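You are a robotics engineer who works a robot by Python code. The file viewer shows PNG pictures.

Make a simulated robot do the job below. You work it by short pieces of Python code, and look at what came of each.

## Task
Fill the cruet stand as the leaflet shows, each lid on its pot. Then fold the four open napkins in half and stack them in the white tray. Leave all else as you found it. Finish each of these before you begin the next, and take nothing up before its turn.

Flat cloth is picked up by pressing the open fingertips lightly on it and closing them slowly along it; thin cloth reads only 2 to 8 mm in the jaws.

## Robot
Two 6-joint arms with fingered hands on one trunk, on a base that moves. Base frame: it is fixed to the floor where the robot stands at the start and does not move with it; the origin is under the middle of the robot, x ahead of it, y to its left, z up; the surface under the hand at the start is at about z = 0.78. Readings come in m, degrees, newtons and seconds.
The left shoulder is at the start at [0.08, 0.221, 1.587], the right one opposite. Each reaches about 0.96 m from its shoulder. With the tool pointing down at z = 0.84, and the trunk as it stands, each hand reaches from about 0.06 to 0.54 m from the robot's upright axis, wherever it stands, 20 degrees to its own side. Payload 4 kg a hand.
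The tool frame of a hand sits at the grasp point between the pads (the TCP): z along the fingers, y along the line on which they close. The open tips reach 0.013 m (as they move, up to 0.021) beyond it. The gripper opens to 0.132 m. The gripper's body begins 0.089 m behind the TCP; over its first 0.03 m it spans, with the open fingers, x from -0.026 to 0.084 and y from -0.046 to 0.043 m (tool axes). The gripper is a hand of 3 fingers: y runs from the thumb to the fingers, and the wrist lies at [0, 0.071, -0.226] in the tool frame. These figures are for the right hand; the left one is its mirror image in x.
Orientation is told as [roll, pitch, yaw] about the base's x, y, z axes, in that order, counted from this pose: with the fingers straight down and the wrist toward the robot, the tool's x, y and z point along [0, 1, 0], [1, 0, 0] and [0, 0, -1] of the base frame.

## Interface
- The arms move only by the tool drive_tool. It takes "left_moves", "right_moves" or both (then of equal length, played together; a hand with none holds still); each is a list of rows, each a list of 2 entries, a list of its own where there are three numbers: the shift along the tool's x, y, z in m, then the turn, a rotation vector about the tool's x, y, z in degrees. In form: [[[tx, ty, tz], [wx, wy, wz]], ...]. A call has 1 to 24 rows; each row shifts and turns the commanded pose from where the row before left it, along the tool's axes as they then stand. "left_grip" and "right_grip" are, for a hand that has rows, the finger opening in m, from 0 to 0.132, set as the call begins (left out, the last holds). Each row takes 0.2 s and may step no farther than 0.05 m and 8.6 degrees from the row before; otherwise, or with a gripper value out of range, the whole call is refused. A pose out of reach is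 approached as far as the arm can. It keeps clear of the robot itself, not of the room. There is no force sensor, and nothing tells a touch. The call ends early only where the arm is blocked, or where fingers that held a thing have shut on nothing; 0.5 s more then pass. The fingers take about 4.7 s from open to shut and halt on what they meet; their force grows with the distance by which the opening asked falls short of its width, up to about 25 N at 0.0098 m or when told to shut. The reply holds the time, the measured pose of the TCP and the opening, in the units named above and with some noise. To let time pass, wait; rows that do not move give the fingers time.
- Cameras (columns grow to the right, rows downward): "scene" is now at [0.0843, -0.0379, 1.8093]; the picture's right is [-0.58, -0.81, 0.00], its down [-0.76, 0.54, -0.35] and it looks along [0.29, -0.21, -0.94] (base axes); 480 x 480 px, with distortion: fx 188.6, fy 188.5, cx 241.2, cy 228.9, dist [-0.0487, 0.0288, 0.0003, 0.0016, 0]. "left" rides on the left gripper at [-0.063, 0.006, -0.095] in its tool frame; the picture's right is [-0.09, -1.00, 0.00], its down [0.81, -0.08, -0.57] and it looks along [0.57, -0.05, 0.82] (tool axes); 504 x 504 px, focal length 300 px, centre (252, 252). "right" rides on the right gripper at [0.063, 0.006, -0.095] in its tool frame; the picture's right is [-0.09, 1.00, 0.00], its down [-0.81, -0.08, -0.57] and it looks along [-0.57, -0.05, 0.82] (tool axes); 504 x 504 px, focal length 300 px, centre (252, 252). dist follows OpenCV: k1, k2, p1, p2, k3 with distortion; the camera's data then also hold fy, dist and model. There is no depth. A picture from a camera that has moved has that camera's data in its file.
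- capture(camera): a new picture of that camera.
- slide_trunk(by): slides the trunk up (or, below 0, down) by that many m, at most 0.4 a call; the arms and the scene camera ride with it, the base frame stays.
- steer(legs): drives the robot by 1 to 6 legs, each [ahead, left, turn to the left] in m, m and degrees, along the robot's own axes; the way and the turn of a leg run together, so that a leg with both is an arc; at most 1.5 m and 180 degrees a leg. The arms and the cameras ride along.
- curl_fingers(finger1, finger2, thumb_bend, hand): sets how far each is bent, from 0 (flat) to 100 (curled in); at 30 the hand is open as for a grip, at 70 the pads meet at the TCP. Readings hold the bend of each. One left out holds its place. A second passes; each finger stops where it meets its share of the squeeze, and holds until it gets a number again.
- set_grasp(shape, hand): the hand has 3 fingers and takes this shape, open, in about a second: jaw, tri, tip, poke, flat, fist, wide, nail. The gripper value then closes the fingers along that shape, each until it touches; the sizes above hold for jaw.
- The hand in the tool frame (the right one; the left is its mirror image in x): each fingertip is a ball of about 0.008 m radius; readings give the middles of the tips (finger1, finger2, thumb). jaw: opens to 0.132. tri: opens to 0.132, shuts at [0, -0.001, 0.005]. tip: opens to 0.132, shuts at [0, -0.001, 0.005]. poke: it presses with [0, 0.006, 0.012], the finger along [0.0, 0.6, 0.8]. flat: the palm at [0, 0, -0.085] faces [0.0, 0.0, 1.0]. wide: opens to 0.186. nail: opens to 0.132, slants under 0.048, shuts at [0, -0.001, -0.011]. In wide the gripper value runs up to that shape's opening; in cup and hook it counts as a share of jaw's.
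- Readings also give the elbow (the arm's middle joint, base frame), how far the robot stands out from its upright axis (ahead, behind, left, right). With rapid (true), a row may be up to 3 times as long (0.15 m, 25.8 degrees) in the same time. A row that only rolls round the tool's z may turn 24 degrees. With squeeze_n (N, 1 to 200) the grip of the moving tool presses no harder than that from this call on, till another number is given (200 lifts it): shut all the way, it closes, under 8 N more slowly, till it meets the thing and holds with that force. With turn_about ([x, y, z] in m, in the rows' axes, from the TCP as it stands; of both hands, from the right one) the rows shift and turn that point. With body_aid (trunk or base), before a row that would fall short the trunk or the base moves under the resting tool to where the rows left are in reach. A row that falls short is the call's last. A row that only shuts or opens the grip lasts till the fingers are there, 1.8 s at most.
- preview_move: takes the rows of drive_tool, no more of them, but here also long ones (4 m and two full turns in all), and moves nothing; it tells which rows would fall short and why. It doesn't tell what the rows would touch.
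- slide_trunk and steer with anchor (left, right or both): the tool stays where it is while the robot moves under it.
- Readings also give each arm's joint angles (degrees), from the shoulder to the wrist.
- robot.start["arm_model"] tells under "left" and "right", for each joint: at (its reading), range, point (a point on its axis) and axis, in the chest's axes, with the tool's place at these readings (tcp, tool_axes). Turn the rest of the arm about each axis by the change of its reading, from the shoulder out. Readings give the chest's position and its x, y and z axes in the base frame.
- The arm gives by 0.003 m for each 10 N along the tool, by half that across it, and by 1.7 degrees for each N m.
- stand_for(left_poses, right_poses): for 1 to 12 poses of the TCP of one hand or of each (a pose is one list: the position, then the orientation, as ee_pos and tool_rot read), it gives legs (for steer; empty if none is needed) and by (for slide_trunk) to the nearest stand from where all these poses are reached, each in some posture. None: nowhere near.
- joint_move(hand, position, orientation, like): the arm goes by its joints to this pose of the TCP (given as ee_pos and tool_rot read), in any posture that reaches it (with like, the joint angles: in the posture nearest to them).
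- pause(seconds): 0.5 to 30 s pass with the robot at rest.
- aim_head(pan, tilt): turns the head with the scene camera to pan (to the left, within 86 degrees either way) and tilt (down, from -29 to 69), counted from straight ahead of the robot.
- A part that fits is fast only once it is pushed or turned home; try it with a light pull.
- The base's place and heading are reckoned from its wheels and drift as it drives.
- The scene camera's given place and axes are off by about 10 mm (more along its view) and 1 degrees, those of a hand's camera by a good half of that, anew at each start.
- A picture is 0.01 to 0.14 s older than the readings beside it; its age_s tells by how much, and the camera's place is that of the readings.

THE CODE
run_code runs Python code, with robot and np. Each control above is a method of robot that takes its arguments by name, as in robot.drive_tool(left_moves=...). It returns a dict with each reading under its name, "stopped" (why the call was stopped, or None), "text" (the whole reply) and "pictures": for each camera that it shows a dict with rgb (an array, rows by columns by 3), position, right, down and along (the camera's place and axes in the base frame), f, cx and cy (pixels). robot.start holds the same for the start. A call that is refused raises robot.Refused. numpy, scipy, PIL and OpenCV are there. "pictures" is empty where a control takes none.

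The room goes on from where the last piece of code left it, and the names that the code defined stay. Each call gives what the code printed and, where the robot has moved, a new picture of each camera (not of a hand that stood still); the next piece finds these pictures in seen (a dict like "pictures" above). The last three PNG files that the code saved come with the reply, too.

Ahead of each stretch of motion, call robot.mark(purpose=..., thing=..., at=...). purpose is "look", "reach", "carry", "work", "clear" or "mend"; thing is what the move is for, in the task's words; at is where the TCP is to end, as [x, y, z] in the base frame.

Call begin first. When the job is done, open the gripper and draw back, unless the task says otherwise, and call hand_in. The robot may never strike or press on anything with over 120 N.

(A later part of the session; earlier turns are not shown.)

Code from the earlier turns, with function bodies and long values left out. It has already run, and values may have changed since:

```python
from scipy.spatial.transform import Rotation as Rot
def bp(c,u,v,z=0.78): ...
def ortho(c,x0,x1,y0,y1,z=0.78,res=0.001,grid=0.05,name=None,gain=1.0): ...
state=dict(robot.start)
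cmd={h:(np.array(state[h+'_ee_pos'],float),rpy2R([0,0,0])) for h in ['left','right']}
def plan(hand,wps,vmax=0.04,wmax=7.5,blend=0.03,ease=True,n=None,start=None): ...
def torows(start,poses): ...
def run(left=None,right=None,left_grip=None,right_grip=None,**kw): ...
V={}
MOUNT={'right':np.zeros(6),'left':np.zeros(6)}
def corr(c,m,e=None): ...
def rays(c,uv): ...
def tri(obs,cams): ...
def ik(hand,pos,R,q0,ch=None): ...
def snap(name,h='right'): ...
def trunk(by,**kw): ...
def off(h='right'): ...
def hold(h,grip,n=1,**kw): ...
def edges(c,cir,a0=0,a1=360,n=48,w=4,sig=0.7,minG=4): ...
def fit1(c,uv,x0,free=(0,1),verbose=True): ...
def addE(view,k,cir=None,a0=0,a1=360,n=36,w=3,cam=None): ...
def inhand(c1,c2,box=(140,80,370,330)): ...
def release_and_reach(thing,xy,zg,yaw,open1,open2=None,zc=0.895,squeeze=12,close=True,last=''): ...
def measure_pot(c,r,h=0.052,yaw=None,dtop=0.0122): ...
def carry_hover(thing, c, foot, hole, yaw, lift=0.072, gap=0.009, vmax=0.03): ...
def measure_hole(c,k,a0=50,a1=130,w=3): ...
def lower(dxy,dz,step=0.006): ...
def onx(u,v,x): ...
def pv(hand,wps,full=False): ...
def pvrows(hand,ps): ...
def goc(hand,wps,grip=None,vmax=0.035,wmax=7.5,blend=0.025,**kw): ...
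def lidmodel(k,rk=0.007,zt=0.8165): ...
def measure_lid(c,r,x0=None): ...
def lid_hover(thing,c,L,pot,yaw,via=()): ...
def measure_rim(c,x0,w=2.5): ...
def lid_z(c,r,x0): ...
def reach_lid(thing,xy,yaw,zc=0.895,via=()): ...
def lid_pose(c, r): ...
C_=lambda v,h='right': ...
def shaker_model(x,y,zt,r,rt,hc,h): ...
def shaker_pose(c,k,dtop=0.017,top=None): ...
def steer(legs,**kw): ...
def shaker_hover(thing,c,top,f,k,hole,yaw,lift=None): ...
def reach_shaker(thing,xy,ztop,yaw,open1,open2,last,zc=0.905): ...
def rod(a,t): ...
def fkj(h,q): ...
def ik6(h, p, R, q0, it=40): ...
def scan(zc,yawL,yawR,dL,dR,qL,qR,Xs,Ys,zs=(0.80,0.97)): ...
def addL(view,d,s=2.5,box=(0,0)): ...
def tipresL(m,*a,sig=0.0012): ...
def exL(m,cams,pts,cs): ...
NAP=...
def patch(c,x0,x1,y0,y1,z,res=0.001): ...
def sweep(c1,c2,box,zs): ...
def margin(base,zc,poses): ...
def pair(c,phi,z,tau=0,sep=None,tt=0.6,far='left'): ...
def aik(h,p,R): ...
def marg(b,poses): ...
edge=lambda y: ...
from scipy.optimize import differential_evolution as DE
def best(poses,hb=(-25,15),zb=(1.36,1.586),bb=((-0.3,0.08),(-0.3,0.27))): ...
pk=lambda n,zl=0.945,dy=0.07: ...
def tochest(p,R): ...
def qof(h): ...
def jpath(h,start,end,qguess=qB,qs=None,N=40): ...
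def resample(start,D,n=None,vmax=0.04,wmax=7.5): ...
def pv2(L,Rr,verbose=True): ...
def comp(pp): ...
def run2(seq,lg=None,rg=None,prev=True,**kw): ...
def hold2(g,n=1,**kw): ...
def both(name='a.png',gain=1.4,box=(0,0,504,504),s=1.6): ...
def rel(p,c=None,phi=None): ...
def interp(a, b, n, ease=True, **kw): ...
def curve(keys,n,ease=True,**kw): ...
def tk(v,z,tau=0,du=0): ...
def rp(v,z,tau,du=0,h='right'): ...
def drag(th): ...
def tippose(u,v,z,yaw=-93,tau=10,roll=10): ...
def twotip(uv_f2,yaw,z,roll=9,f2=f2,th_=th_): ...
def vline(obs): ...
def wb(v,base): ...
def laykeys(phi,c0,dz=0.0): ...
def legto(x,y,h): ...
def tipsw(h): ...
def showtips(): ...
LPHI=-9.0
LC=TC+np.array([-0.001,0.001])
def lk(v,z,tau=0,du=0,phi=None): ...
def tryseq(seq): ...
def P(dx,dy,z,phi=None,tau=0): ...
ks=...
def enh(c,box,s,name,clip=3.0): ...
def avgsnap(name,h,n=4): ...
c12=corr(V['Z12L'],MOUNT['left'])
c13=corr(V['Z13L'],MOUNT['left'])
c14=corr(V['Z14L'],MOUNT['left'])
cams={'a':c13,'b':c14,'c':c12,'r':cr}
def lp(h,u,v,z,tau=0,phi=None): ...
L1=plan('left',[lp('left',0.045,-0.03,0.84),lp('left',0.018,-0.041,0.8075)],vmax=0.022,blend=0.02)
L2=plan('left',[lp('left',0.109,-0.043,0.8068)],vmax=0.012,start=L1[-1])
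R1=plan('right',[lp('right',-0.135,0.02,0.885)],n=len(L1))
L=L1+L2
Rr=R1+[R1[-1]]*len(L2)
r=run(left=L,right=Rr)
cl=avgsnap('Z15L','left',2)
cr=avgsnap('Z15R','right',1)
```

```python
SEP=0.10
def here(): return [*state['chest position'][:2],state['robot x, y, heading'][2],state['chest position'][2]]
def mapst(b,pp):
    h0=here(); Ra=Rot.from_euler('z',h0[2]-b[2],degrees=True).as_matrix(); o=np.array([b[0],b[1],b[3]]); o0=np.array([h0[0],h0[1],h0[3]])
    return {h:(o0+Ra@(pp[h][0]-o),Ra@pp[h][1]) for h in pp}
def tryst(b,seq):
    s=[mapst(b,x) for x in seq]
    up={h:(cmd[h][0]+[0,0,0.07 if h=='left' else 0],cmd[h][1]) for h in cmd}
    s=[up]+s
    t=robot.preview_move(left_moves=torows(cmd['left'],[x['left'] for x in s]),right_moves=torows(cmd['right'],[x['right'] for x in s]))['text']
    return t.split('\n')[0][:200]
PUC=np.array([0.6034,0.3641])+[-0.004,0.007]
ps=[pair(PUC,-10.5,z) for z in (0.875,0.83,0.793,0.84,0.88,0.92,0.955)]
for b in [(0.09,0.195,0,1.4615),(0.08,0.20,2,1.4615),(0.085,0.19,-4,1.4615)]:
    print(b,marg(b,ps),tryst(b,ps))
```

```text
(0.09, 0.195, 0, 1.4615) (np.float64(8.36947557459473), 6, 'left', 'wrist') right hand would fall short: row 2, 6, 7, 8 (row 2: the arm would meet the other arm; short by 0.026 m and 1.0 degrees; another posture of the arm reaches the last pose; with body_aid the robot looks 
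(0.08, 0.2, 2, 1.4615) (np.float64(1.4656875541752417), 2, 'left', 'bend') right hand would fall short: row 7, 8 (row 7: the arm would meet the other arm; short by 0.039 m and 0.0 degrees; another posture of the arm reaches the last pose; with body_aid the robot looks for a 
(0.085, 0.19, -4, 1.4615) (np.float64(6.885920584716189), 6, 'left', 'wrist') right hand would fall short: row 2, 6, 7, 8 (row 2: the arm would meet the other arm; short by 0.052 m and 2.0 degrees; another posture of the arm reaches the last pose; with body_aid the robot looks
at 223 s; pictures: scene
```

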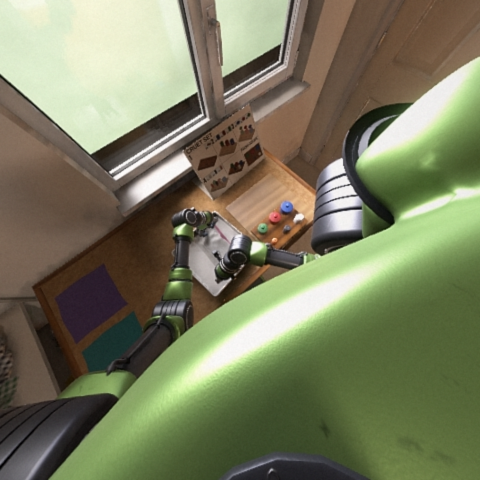

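```python
def segd(a,b,c,d):
    t=np.linspace(0,1,12); X=a+np.outer(t,b-a); Y=c+np.outer(t,d-c)
    return np.linalg.norm(X[:,None]-Y[None],axis=2).min()
def armpts(b,pp):
    Rb=Rot.from_euler('z',b[2],degrees=True).as_matrix(); o=np.array([b[0],b[1],b[3]]); out={}
    for h in pp:
        p=Rb.T@(pp[h][0]-o); Rm=Rb.T@pp[h][1]; a,e=aik(h,p,Rm)
        if a is None: return None
        w=p+Rm@np.array([0,0.071,-0.226]); out[h]=(np.array(a['elbow']),w,p+Rm@np.array([0,0,-0.1]))
    return out
def aclear(b,pp):
    o=armpts(b,pp)
    if o is None: return -1
    l,r_=o['left'],o['right']
    return min(segd(l[0],l[1],r_[0],r_[1]),segd(l[0],l[1],r_[1],r_[2]))
hs=(-0.0154,-0.0383,-13.9,1.4615); Wc=NAP['white'].mean(0)
print('white up',[round(aclear(hs,pair(Wc,-10,z,sep=0.09)),3) for z in (0.8,0.86,0.89,0.91,0.93,0.95)])
print('white diag5',[round(aclear(hs,pair(k[:2],k[2],k[3],sep=0.09)),3) for k in ks])
print('pink',[round(aclear((0.2703-0.44,0.1367-0.14,0,1.536),pair((0.2703,0.1367),-10.9,z,sep=0.09)),3) for z in (0.8,0.875,0.955)])
for b in [(0.09,0.195,0,1.4615),(0.08,0.20,2,1.4615),(0.085,0.19,-4,1.4615)]:
    print(b,[round(aclear(b,p),3) for p in ps])
```

```text
white up [np.float64(0.131), np.float64(0.109), np.float64(0.101), np.float64(0.095), np.float64(0.09), np.float64(0.085)]
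white diag5 [np.float64(0.12), np.float64(0.11), np.float64(0.107), np.float64(0.11), np.float64(0.149), np.float64(0.163), np.float64(0.168)]
pink [np.float64(0.15), np.float64(0.121), np.float64(0.099)]
(0.09, 0.195, 0, 1.4615) [np.float64(0.097), np.float64(0.114), np.float64(0.134), np.float64(0.109), np.float64(0.095), np.float64(0.083), np.float64(0.073)]
(0.08, 0.2, 2, 1.4615) [np.float64(0.104), np.float64(0.122), np.float64(0.149), np.float64(0.117), np.float64(0.102), np.float64(0.089), np.float64(0.079)]
(0.085, 0.19, -4, 1.4615) [np.float64(0.091), np.float64(0.107), np.float64(0.126), np.float64(0.103), np.float64(0.09), np.float64(0.077), np.float64(0.067)]
at 223 s; pictures: none, as the robot has not moved
```

```python
def marg2(b,poses):
    m=marg(b,poses)
    for i,pp in enumerate(poses):
        c=aclear(b,pp)
        if c>0 and (c-0.10)*700<m[0]: m=((c-0.10)*700,i,'both','arms')
    return m
def best2(poses,hb=(-25,15),zb=(1.44,1.586),bb=((-0.3,0.115),(-0.3,0.21))):
    f=lambda b:-marg2(b,poses)[0]+max(0,b[0]-(edge(b[1])-0.035))*1000
    r=DE(f,[*bb,hb,zb],seed=1,popsize=8,maxiter=20,tol=1e-3,polish=False); return r.x.round(3),marg2(r.x,poses)
import time; t0=time.time()
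print('purple all',best2([pair(PUC,-10.5,z) for z in (0.793,0.95)]))
print('purple low',best2([pair(PUC,-10.5,z) for z in (0.793,0.865)]))
TEC=np.array([0.317,0.4145])+[-0.004,0.007]
print('teal all',best2([pair(TEC,-10.5,z) for z in (0.793,0.95)],bb=((-0.3,0.115),(-0.3,0.25))))
layall=[pair(k[:2],k[2],k[3],k[4]) for k in (lk(0.055,0.95),lk(-0.09,0.95),lk(-0.067,0.82,20),lk(0.04,0.82,-22))]
print('tray',best2(layall), [marg2(b,layall) for b in [hs,(*hs[:3],1.536),(-0.07,-0.18,0,1.536)]]); print(time.time()-t0)
```

```text
purple all (array([ 0.104,  0.209, -0.328,  1.506]), (np.float64(-7.244288083283415), 1, 'both', 'arms'))
purple low (array([ 0.098,  0.208, -9.691,  1.521]), (np.float64(8.199273671084018), 1, 'both', 'arms'))
teal all (array([-0.068,  0.248,  5.415,  1.585]), (np.float64(0.9740869062427909), 1, 'both', 'arms'))
tray (array([-0.134, -0.118, -2.82 ,  1.455]), (np.float64(17.880617439115266), 2, 'left', 'bend')) [(np.float64(7.657350363316205), 3, 'right', 'az'), (np.float64(7.657350363316205), 3, 'right', 'az'), (np.float64(5.990917454030296), 3, 'right', 'az')]
2.010042905807495
at 223 s; pictures: none, as the robot has not moved
```

```python
def pm(b,zs,c=PUC): return [ (round(float(m[0]),1),)+m[2:] for m in [marg2(b,[pair(c,-10.5,z)]) for z in zs]]
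for b in [(0.098,0.205,-9.7),(0.098,0.205,-5),(0.10,0.205,-2)]:
    for zc in (1.49,1.51):
        print(b,zc,pm((*b,zc),(0.793,0.86)),pm((*b,1.586),(0.93,0.95)))
print('tray',best2(layall,zb=(1.58,1.586)),marg2((*hs[:3],1.586),layall))
for b in [(-0.068,0.248,5.4,1.585),(-0.068,0.27,3,1.585),(-0.07,0.30,0,1.585),(-0.09,0.3,-5,1.585),(-0.12,0.3,-10,1.585)]: print(b,pm(b,(0.793,0.86,0.93,0.95),TEC))
```

```text
(0.098, 0.205, -9.7) 1.49 [(7.9, 'right', 'az'), (0.9, 'both', 'arms')] [(7.5, 'both', 'arms'), (2.4, 'both', 'arms')]
(0.098, 0.205, -9.7) 1.51 [(7.9, 'right', 'az'), (5.8, 'both', 'arms')] [(7.5, 'both', 'arms'), (2.4, 'both', 'arms')]
(0.098, 0.205, -5) 1.49 [(11.4, 'right', 'az'), (5.4, 'both', 'arms')] [(11.4, 'right', 'az'), (6.7, 'both', 'arms')]
(0.098, 0.205, -5) 1.51 [(4.1, 'left', 'bend'), (10.5, 'both', 'arms')] [(11.4, 'right', 'az'), (6.7, 'both', 'arms')]
(0.1, 0.205, -2) 1.49 [(9.8, 'left', 'bend'), (7.8, 'both', 'arms')] [(13.5, 'right', 'az'), (9.3, 'both', 'arms')]
(0.1, 0.205, -2) 1.51 [(-5.4, 'left', 'bend'), (13.3, 'both', 'arms')] [(13.5, 'right', 'az'), (9.3, 'both', 'arms')]
tray (array([ -0.076,  -0.127, -12.029,   1.581]), (np.float64(4.4977699350850315), 3, 'right', 'az')) (np.float64(-18.101081037668607), 2, 'left', 'reach')
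(-0.068, 0.248, 5.4, 1.585) [(1.9, 'left', 'bend'), (4.9, 'right', 'az'), (4.9, 'right', 'az'), (0.9, 'both', 'arms')]
(-0.068, 0.27, 3, 1.585) [(5.1, 'right', 'az'), (5.1, 'right', 'az'), (5.1, 'right', 'az'), (5.1, 'right', 'az')]
(-0.07, 0.3, 0, 1.585) [(6.0, 'right', 'az'), (6.0, 'right', 'az'), (6.0, 'right', 'az'), (6.0, 'right', 'az')]
(-0.09, 0.3, -5, 1.585) [(5.5, 'right', 'az'), (5.5, 'right', 'az'), (5.5, 'right', 'az'), (5.5, 'right', 'az')]
(-0.12, 0.3, -10, 1.585) [(5.3, 'left', 'bend'), (5.5, 'right', 'az'), (5.5, 'right', 'az'), (5.5, 'right', 'az')]
at 223 s; pictures: none, as the robot has not moved
```

```python
PB=(0.092,0.205,-2.5,1.4865)
print(pm(PB,(0.793,0.86)),pm((*PB[:3],1.586),(0.93,0.95)))
robot.mark(purpose='reach',thing='purple napkin',at=list(pair(PUC,-10.5,0.862)['left'][0]))
trunk(0.025)
OFFS={h:off(h) for h in cmd}
tg=comp(mapst((PB[0]+0.003,PB[1],PB[2],here()[3]),pair(PUC,-10.5,0.862)))
mid=(cmd['left'][0]+[0,0.01,0.04],cmd['left'][1])
L=plan('left',[mid,tg['left']],vmax=0.04,blend=0.025); Rr=plan('right',[tg['right']],n=len(L))
print(len(L),[round(aclear(here(),{'left':a,'right':b}),3) for a,b in zip(L,Rr)],[round(a[0][2],3) for a in L])
assert pv2(L,Rr)
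r=run(left=L,right=Rr,left_grip=0.035,right_grip=0.035); print(r['stopped'])
cl=snap('Z16L','left'); cr=snap('Z16R','right')
```

```text
[(8.0, 'left', 'bend'), (7.6, 'both', 'arms')] [(13.8, 'right', 'az'), (10.1, 'both', 'arms')]
left t 223.8 pos [ 0.4023 -0.2297  0.8316] rot [-0.2, -0.9, 81.0] w 0.0308 dev mm [-2.4 -0.   2.2] deg [ 0.3 -0.2 -0. ] q [-32.9, 9.6, 0.0, 75.9, 33.8, -63.4, 118.1]
right t 223.8 pos [ 0.1703 -0.1284  0.9099] rot [0.0, -0.5, -99.1] w 0.0304 dev mm [-0.3 -0.5  0.1] deg [ 0.1 -0.  -0.1] q [-40.5, -33.0, 0.0, 126.8, 32.9, -71.3, 121.5]
10 [np.float64(0.16), np.float64(0.149), np.float64(0.141), np.float64(0.133), np.float64(0.126), np.float64(0.121), np.float64(0.116), np.float64(0.112), np.float64(0.11), np.float64(0.11)] [np.float64(0.85), np.float64(0.869), np.float64(0.867), np.float64(0.866), np.float64(0.865), np.float64(0.864), np.float64(0.863), np.float64(0.861), np.float64(0.86), np.float64(0.86)]
left t 227.1 pos [ 0.6015 -0.0131  0.8631] rot [-0.2, -0.7, 68.3] w 0.0355 dev mm [-2.4  1.6  3.3] deg [ 0.  -0.2  0.2] q [2.0, 23.9, 0.0, 61.0, 38.6, -92.2, 78.9]
right t 227.1 pos [0.4162 0.0604 0.8627] rot [0.1, -0.6, -111.9] w 0.0347 dev mm [0.  0.  0.8] deg [-0.  -0.1  0. ] q [-48.9, 13.8, 0.0, 75.7, 24.1, -57.1, 139.7]
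None
at 227 s; pictures: scene, right, left
```

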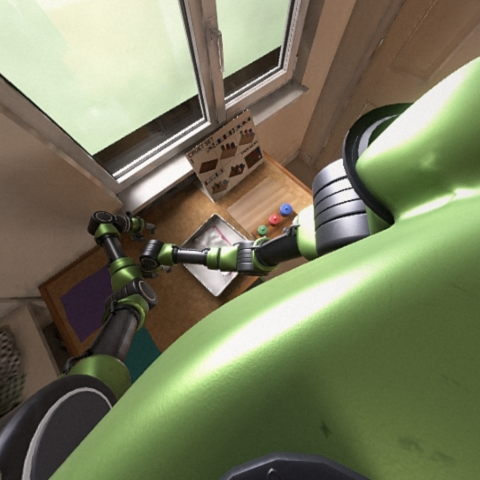

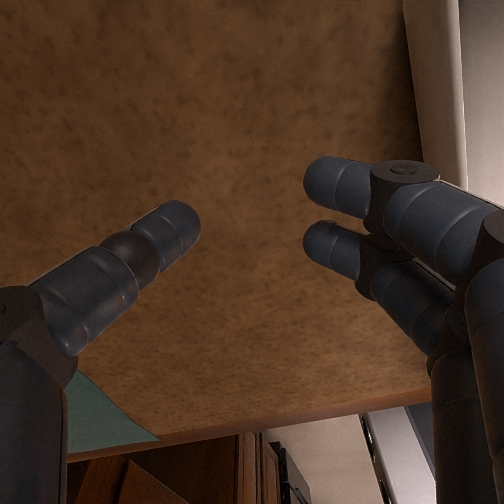

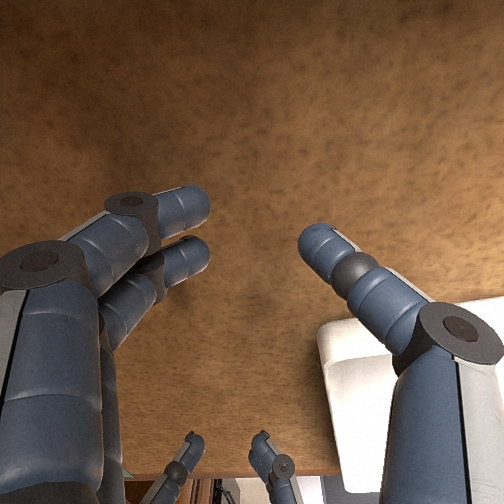

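```python
r=steer([legto(*PB[:3])])
cl=avgsnap('Z17L','left',2); cr=avgsnap('Z17R','right',2); both('b.png',2.2)
```

```text
left t 229.9 pos [0.6962 0.3555 0.8627] rot [-0.2, -0.7, 79.8] w 0.0355 dev mm [-2.7  1.1  3.3] deg [0. 0. 0.] q [2.0, 23.9, 0.0, 61.0, 38.6, -92.1, 78.8]
right t 229.9 pos [0.5001 0.3903 0.8629] rot [0.1, -0.6, -100.3] w 0.0347 dev mm [0.  0.  0.8] deg [0. 0. 0.] q [-48.9, 13.7, 0.0, 75.7, 24.1, -57.1, 139.7]
[0.0933, 0.2076, -2.0] [0.0962, 0.2063, 1.4864] None
at 230 s; pictures: scene, right, left, b.png
```

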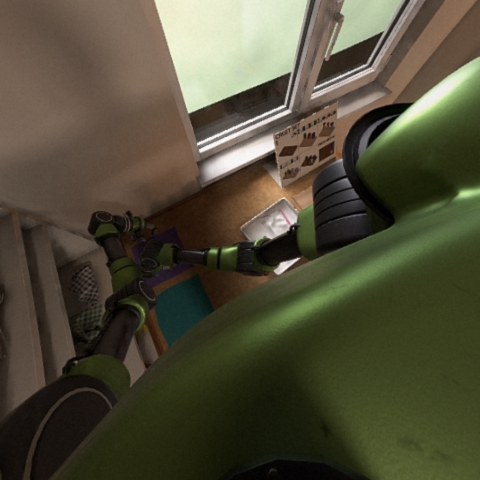

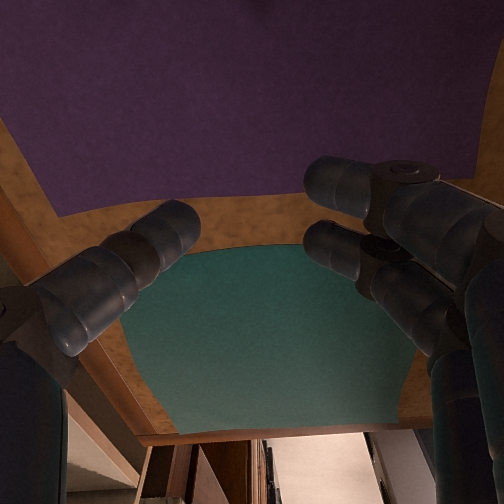

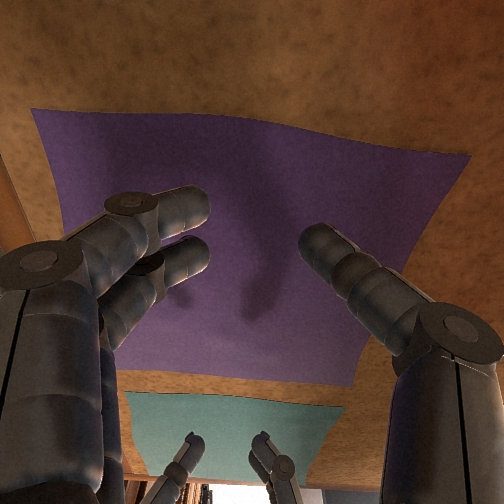

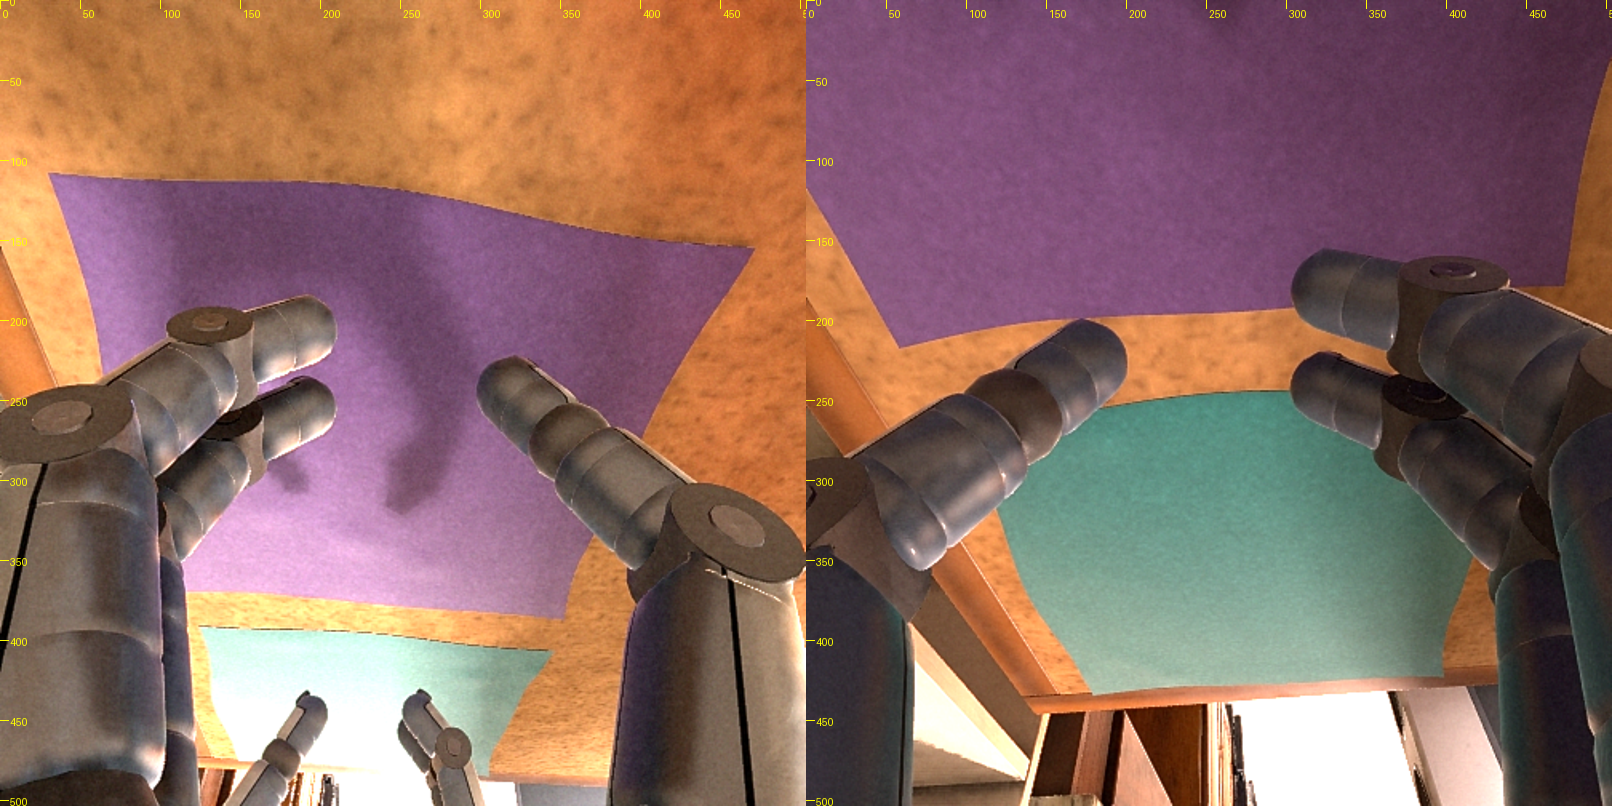

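```python
NC=PUC.copy(); NPHI=-10.5
pts={}
for n,c,u,v in [('FL',cl,30.5,108.5),('FR',cl,472,155),('NR',cl,352.5,386.5),('NRr',cr,474.5,178),('NL',cr,58.5,217),('tFL',cl,124.5,391.5),('tFR',cl,345,407),('tNL',cr,180,434),('tNR',cr,398,423)]:
    p=bp(c,u,v,0.7818); pts[n]=p[:2]; print(n,np.round(p,4),rel(p))
NAP['purple']=np.array([pts['FR'],pts['FL'],pts['NL'],(pts['NR']+pts['NRr'])/2])
def cen(q):
    d=(q[0]+q[1]-q[2]-q[3]); return q.mean(0),np.degrees(np.arctan2(d[1],d[0]))
print(cen(NAP['purple']),cen(np.array([pts['tFR'],pts['tFL'],pts['tNL'],pts['tNR']])))
ortho(cl,0.43,0.78,0.18,0.56,0.7818,0.0004,0.05,'o.png',2.0)
```

```text
FL [0.7403 0.4756 0.7818] [0.1196 0.1284]
FR [0.6954 0.2285 0.7818] [ 0.1204 -0.1227]
NR [0.452  0.2705 0.7818] [-0.1266 -0.1257]
NRr [0.4509 0.2688 0.7818] [-0.1274 -0.1276]
NL [0.4936 0.5182 0.7818] [-0.1308  0.1254]
tFL [0.4563 0.5189 0.7818] [-0.1676  0.1193]
tFR [0.4096 0.2743 0.7818] [-0.169  -0.1297]
tNL [0.2057 0.5592 0.7818] [-0.4213  0.1132]
tNR [0.1605 0.3107 0.7818] [-0.4206 -0.1394]
(array([0.5952, 0.373 ]), np.float64(-9.695222901348082)) (array([0.308 , 0.4158]), np.float64(-8.710455625559787))
at 230 s; pictures: o.png
```

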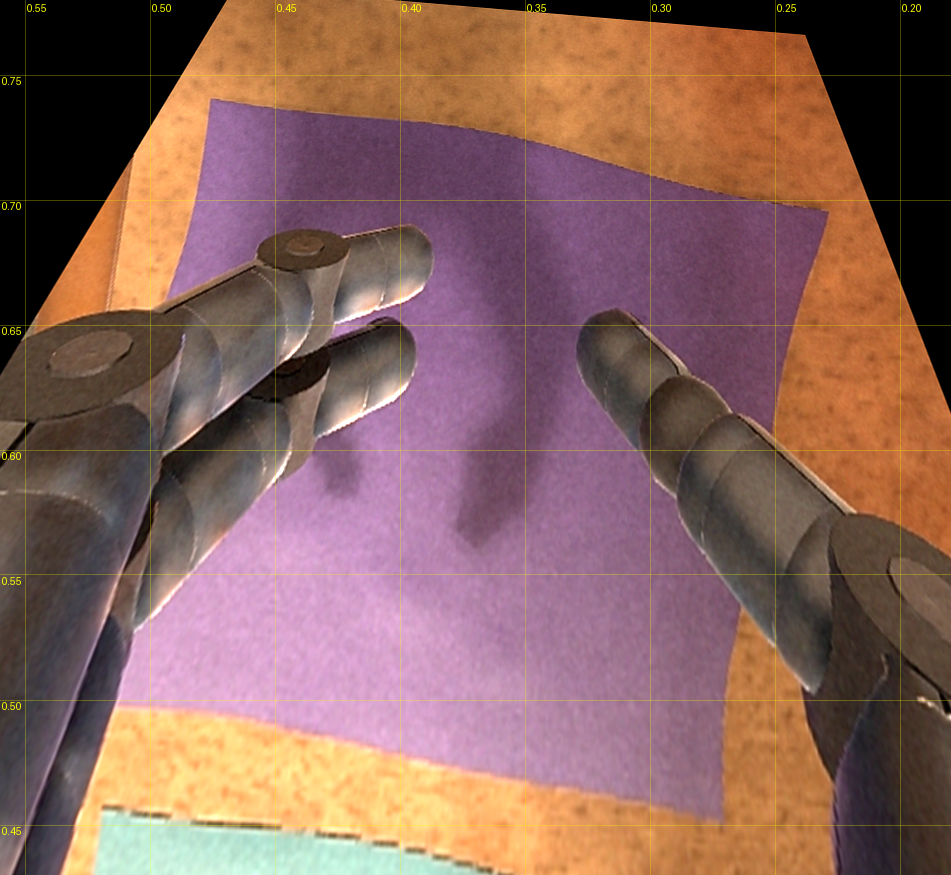

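```python
NC,NPHI=cen(NAP['purple']); NPHI=float(NPHI)
uN=np.array([np.cos(np.radians(NPHI)),np.sin(np.radians(NPHI))]); vN=np.array([-uN[1],uN[0]]); PC=NC+0.003*uN
OFFS={h:off(h) for h in cmd}
c0=(np.array(state['left_ee_pos'])+state['right_ee_pos'])/2
robot.mark(purpose='reach',thing='purple napkin',at=list(pair(PC,NPHI,0.7935)['left'][0]))
r=run2(interp((c0[0],c0[1],-10.1,c0[2],0),(*PC,NPHI,0.800,0),4))
OFFS={h:off(h) for h in cmd}
robot.mark(purpose='work',thing='purple napkin',at=list(pair(PC,NPHI,0.7935)['left'][0]))
r=run2(interp((*PC,NPHI,0.7995,0),(*PC,NPHI,0.7933,0),2))
showtips(); print({h:(off(h)-OFFS[h]).round(4) for h in cmd})
cl=snap('Z18L','left'); cr=snap('Z18R','right')
```

```text
left t 232.0 pos [0.6969 0.3552 0.7998] rot [0.0, -0.6, 80.3] w 0.0355 dev mm [-2.5  0.7  3.1] deg [ 0. -0. -0.] q [2.0, 28.9, 0.0, 41.9, 39.3, -80.9, 70.5]
right t 232.0 pos [0.5001 0.3898 0.7998] rot [0.1, -0.6, -99.8] w 0.0347 dev mm [0.5 0.5 0.6] deg [-0.  -0.1 -0.1] q [-48.8, 16.2, 0.0, 61.6, 28.5, -46.9, 132.4]
left t 232.8 pos [0.6966 0.3557 0.7945] rot [0.0, -0.6, 80.3] w 0.0359 dev mm [-2.7  0.8  4.3] deg [ 0. -0. -0.] q [2.0, 29.7, 0.0, 39.5, 39.5, -79.7, 69.4]
right t 232.8 pos [0.4993 0.39   0.7948] rot [0.1, -0.5, -99.8] w 0.0351 dev mm [0.2 1.2 2.1] deg [ 0.1 -0.1 -0.1] q [-48.8, 16.5, 0.0, 60.2, 29.2, -45.9, 131.6]
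left w 0.0359 [((np.float64(0.1149), np.float64(0.0263)), np.float64(0.7812)), ((np.float64(0.0908), np.float64(0.0249)), np.float64(0.7818)), ((np.float64(0.1029), np.float64(-0.026)), np.float64(0.7822))]
right w 0.0351 [((np.float64(-0.0846), np.float64(-0.0247)), np.float64(0.7819)), ((np.float64(-0.1096), np.float64(-0.0236)), np.float64(0.7826)), ((np.float64(-0.0977), np.float64(0.0263)), np.float64(0.7828))]
{'left': array([-0.0001,  0.0001,  0.0012]), 'right': array([-0.0003,  0.0007,  0.0015])}
at 233 s; pictures: scene, right, left
```

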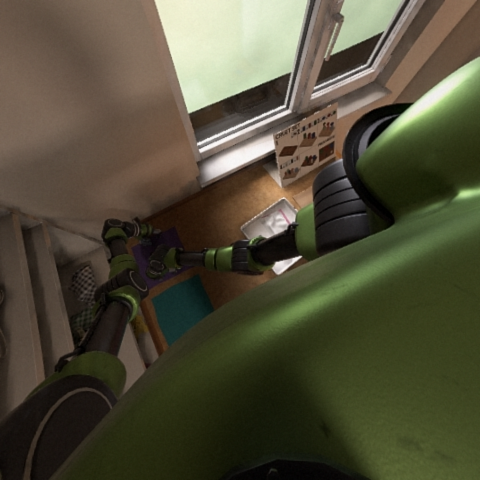

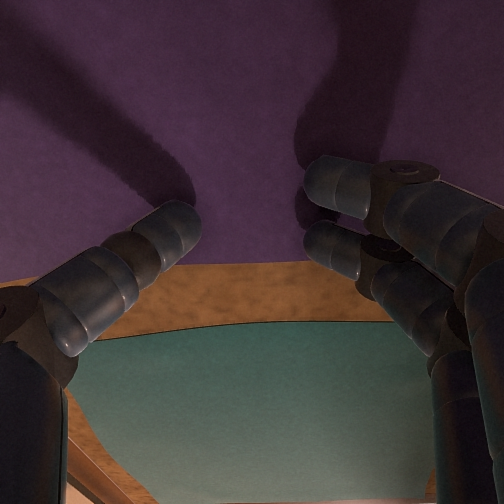

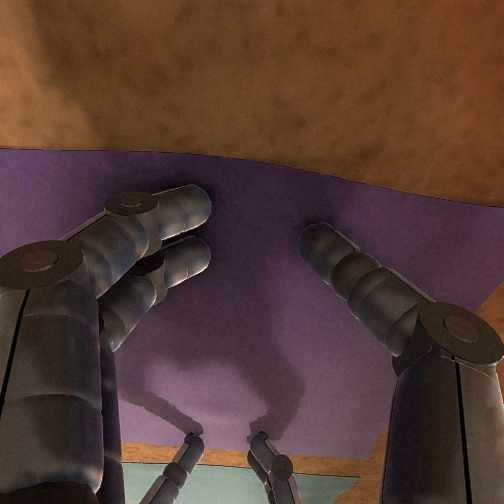

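```python
r=hold2(0.0,8); print(r['stopped'])
showtips(); cl=snap('Z19L','left'); cr=snap('Z19R','right'); both('b.png',2.4)
```

```text
left t 236.8 pos [0.6963 0.3548 0.7953] rot [0.0, -0.5, 80.3] w 0.0 dev mm [-3.  -0.1  5.1] deg [-0.1  0.  -0. ] q [2.0, 29.7, 0.0, 39.5, 39.6, -79.8, 69.4]
right t 236.8 pos [0.5002 0.3892 0.7951] rot [0.2, -0.5, -99.9] w 0.0 dev mm [1.1 0.4 2.4] deg [ 0.1 -0.2 -0.2] q [-48.7, 16.5, 0.0, 60.1, 29.1, -45.9, 131.5]
None
left w 0.0 [((np.float64(0.1149), np.float64(0.0027)), np.float64(0.7818)), ((np.float64(0.0904), np.float64(0.0032)), np.float64(0.7808)), ((np.float64(0.1023), np.float64(-0.0081)), np.float64(0.7821))]
right w 0.0 [((np.float64(-0.085), np.float64(-0.0023)), np.float64(0.7832)), ((np.float64(-0.1084), np.float64(-0.0031)), np.float64(0.7816)), ((np.float64(-0.0963), np.float64(0.0056)), np.float64(0.7831))]
at 237 s; pictures: scene, right, left, b.png
```

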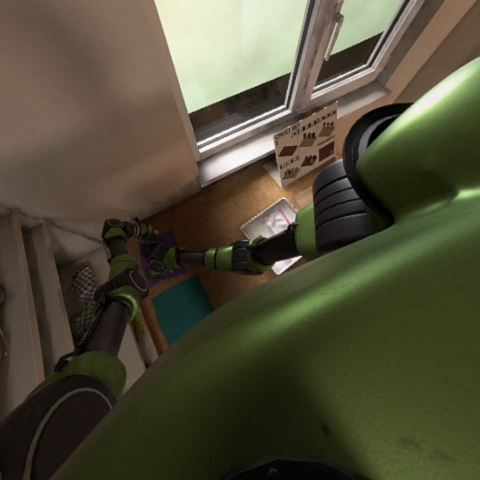

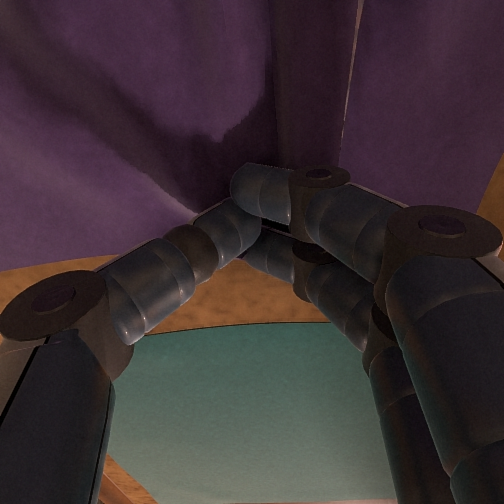

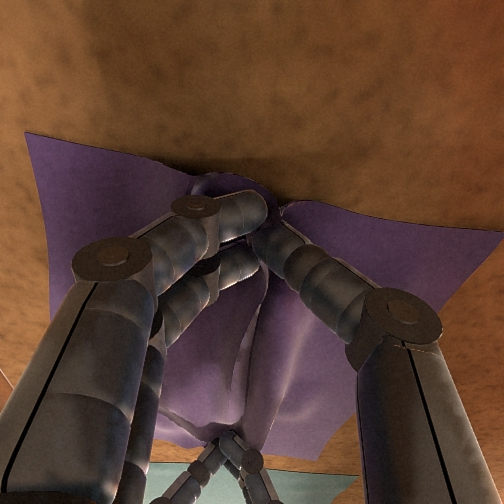

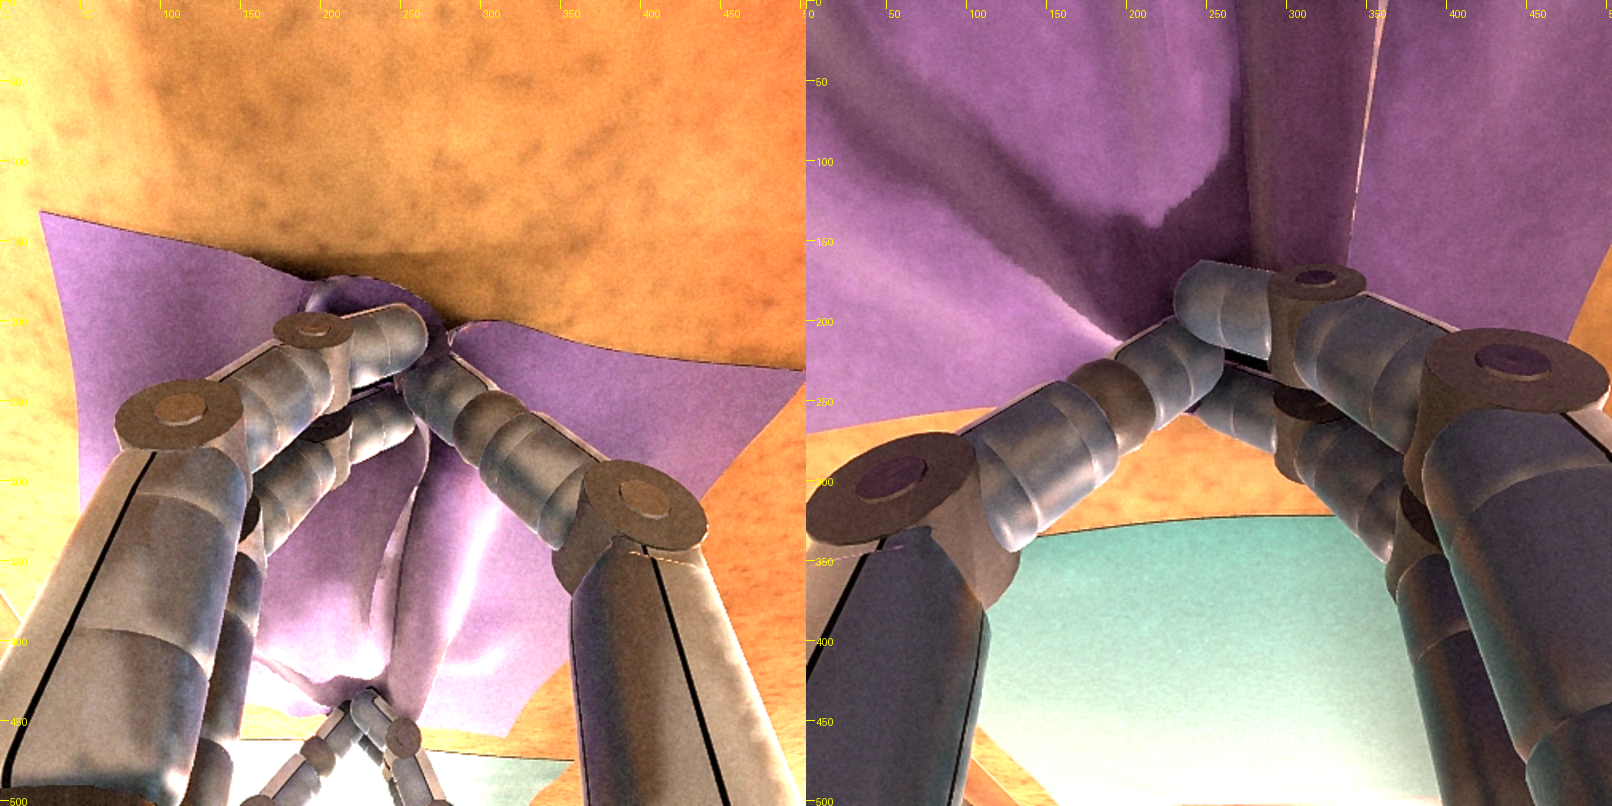

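```python
for n,c,u,v in [('FL',cl,25,132),('FR',cl,505,231),('Redge',cl,440,310),('Ledge',cl,50,310),('NR',cl,318,460),('Redge n',cl,355,413),('Redge r',cr,503,150),('Redge r',cr,477,207),('near edge r',cr,1,270),('near edge r',cr,110,256)]:
    p=bp(c,u,v,0.7818); print(n,np.round(p,4),rel(p,NC))
enh(cl,(120,140,380,490),3,'z.png',2.5); enh(cr,(100,0,420,300),3,'z2.png',2.5)
```

```text
FL [0.7409 0.4329 0.7818] [0.1336 0.0836]
FR [0.6874 0.2487 0.7818] [ 0.1118 -0.107 ]
Redge [0.64   0.2621 0.7818] [ 0.0628 -0.1018]
Ledge [0.6528 0.4665 0.7818] [0.041  0.1019]
NR [0.4496 0.3147 0.7818] [-0.1337 -0.082 ]
Redge n [0.5337 0.2924 0.7818] [-0.0471 -0.0898]
Redge r [0.4989 0.3045 0.7818] [-0.0834 -0.0838]
Redge r [0.4787 0.3095 0.7818] [-0.1042 -0.0822]
near edge r [0.4995 0.4999 0.7818] [-0.1157  0.109 ]
near edge r [0.494  0.4519 0.7818] [-0.113   0.0607]
at 237 s; pictures: z.png, z2.png
```

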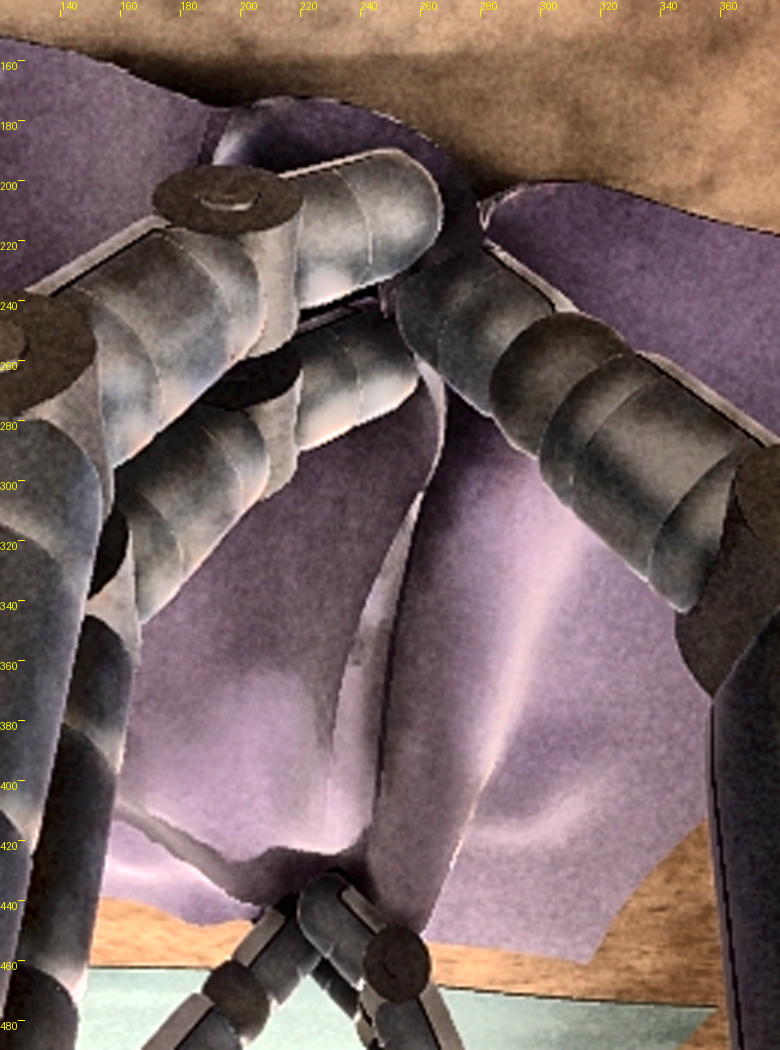

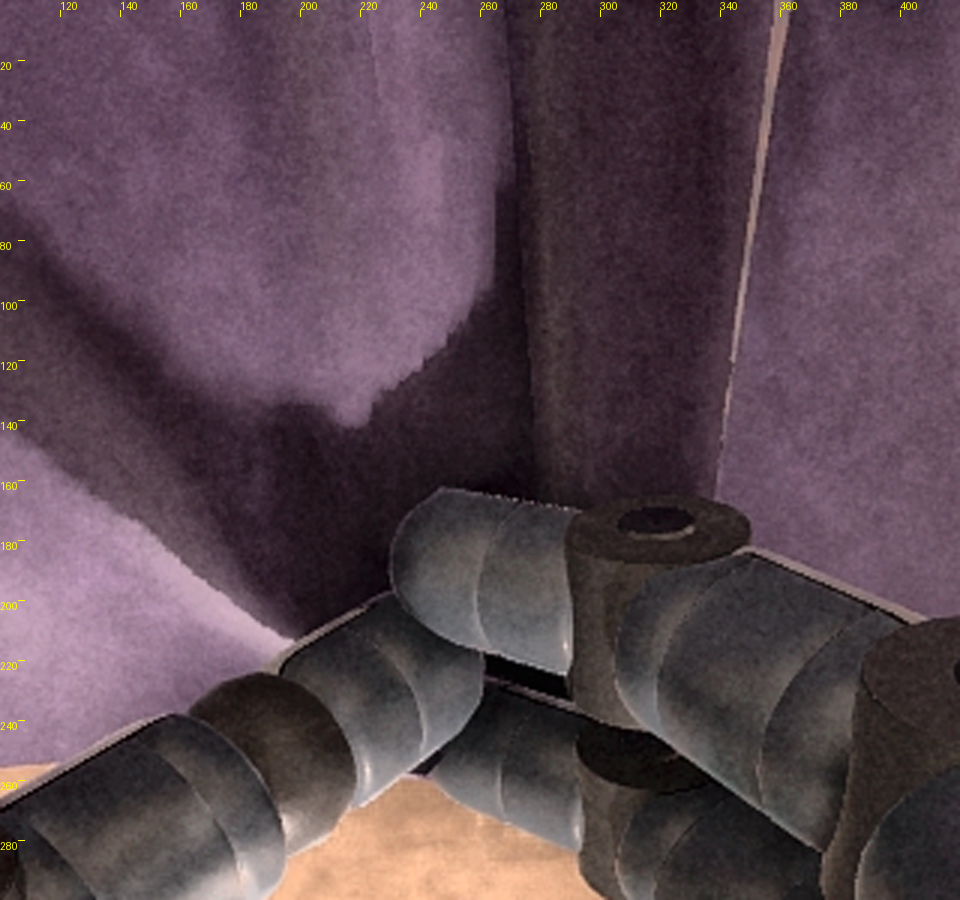

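```python
robot.mark(purpose='work',thing='purple napkin',at=list(pair(PC,NPHI,0.95)['left'][0]))
r=run2(interp((*PC,NPHI,0.7933,0),(*PC,NPHI,0.826,0),4)); print(r['stopped'])
showtips(); cl=snap('Z20L','left'); cr=snap('Z20R','right'); both('b.png',2.2)
```

```text
left t 238.2 pos [0.6961 0.3559 0.8265] rot [0.0, -0.6, 80.3] w 0.0 dev mm [-3.2  1.   3.6] deg [ 0. -0. -0.] q [2.0, 25.9, 0.0, 51.6, 38.8, -86.2, 74.7]
right t 238.2 pos [0.4994 0.389  0.8256] rot [0.1, -0.6, -99.9] w 0.0 dev mm [0.3 0.2 0.2] deg [-0.  -0.1 -0.2] q [-48.8, 14.6, 0.0, 68.3, 26.5, -51.5, 135.5]
None
left w 0.0 [((np.float64(0.1145), np.float64(0.0037)), np.float64(0.813)), ((np.float64(0.09), np.float64(0.0042)), np.float64(0.812)), ((np.float64(0.1021), np.float64(-0.0056)), np.float64(0.8133))]
right w 0.0 [((np.float64(-0.0854), np.float64(-0.0003)), np.float64(0.815)), ((np.float64(-0.1092), np.float64(-0.0035)), np.float64(0.8121)), ((np.float64(-0.0973), np.float64(0.0045)), np.float64(0.8145))]
at 238 s; pictures: scene, right, left, b.png
```

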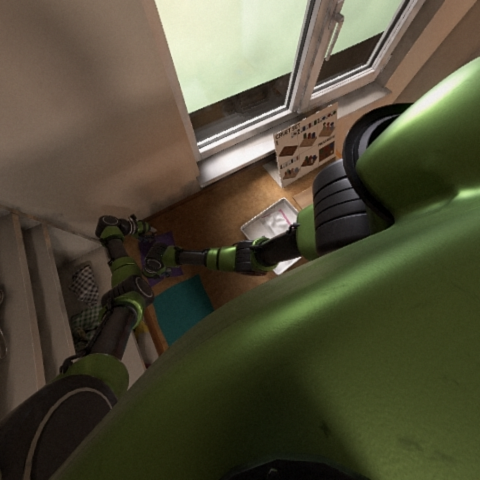

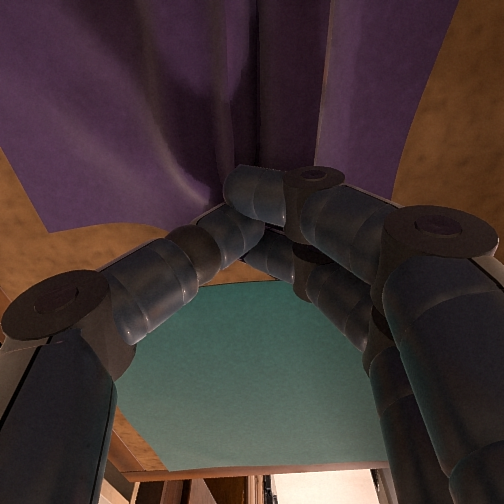

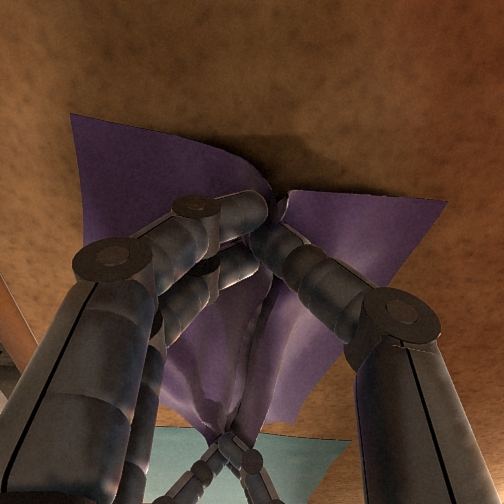

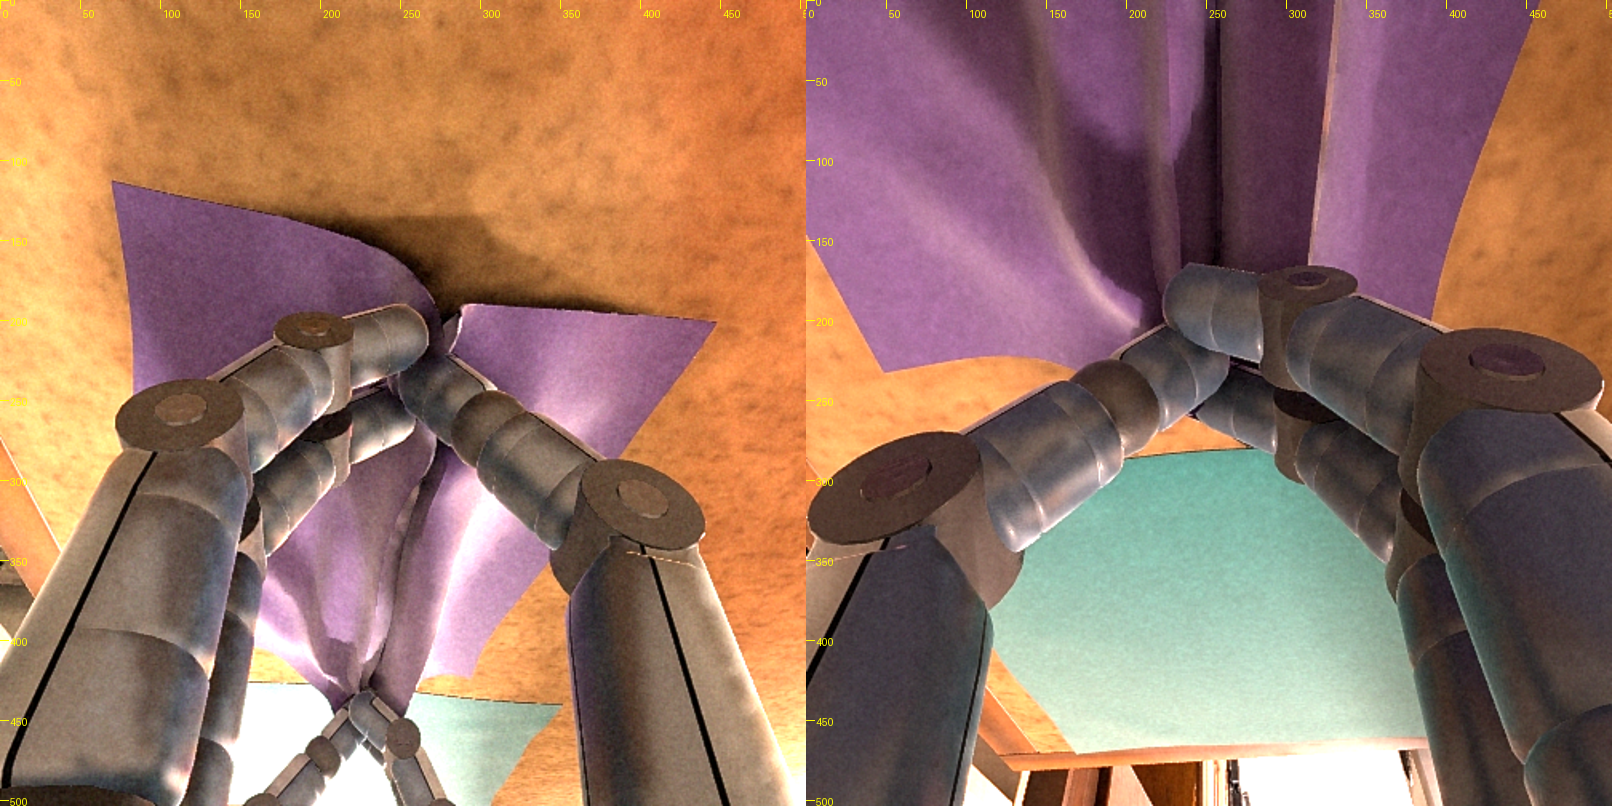

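```python
for n,c,u,v in [('FL',cl,70,113),('FR',cl,448,201),('NR',cl,295,423),('NL',cr,49,232),('Redge r',cr,391,195),('Redge r',cr,454,1)]:
    p=bp(c,u,v,0.7818); print(n,np.round(p,4),rel(p,PC))
enh(cl,(120,140,380,490),3,'z.png',2.5); enh(cr,(0,0,480,300),2.4,'z2.png',2.5)
```

```text
FL [0.7409 0.4339 0.7818] [0.1304 0.0845]
FR [0.6866 0.2575 0.7818] [ 0.1065 -0.0985]
NR [0.4519 0.3331 0.7818] [-0.1376 -0.0634]
NL [0.498  0.4959 0.7818] [-0.1195  0.1047]
Redge r [0.4737 0.3287 0.7818] [-0.1153 -0.0641]
Redge r [0.5411 0.3082 0.7818] [-0.0455 -0.073 ]
at 238 s; pictures: z.png, z2.png
```

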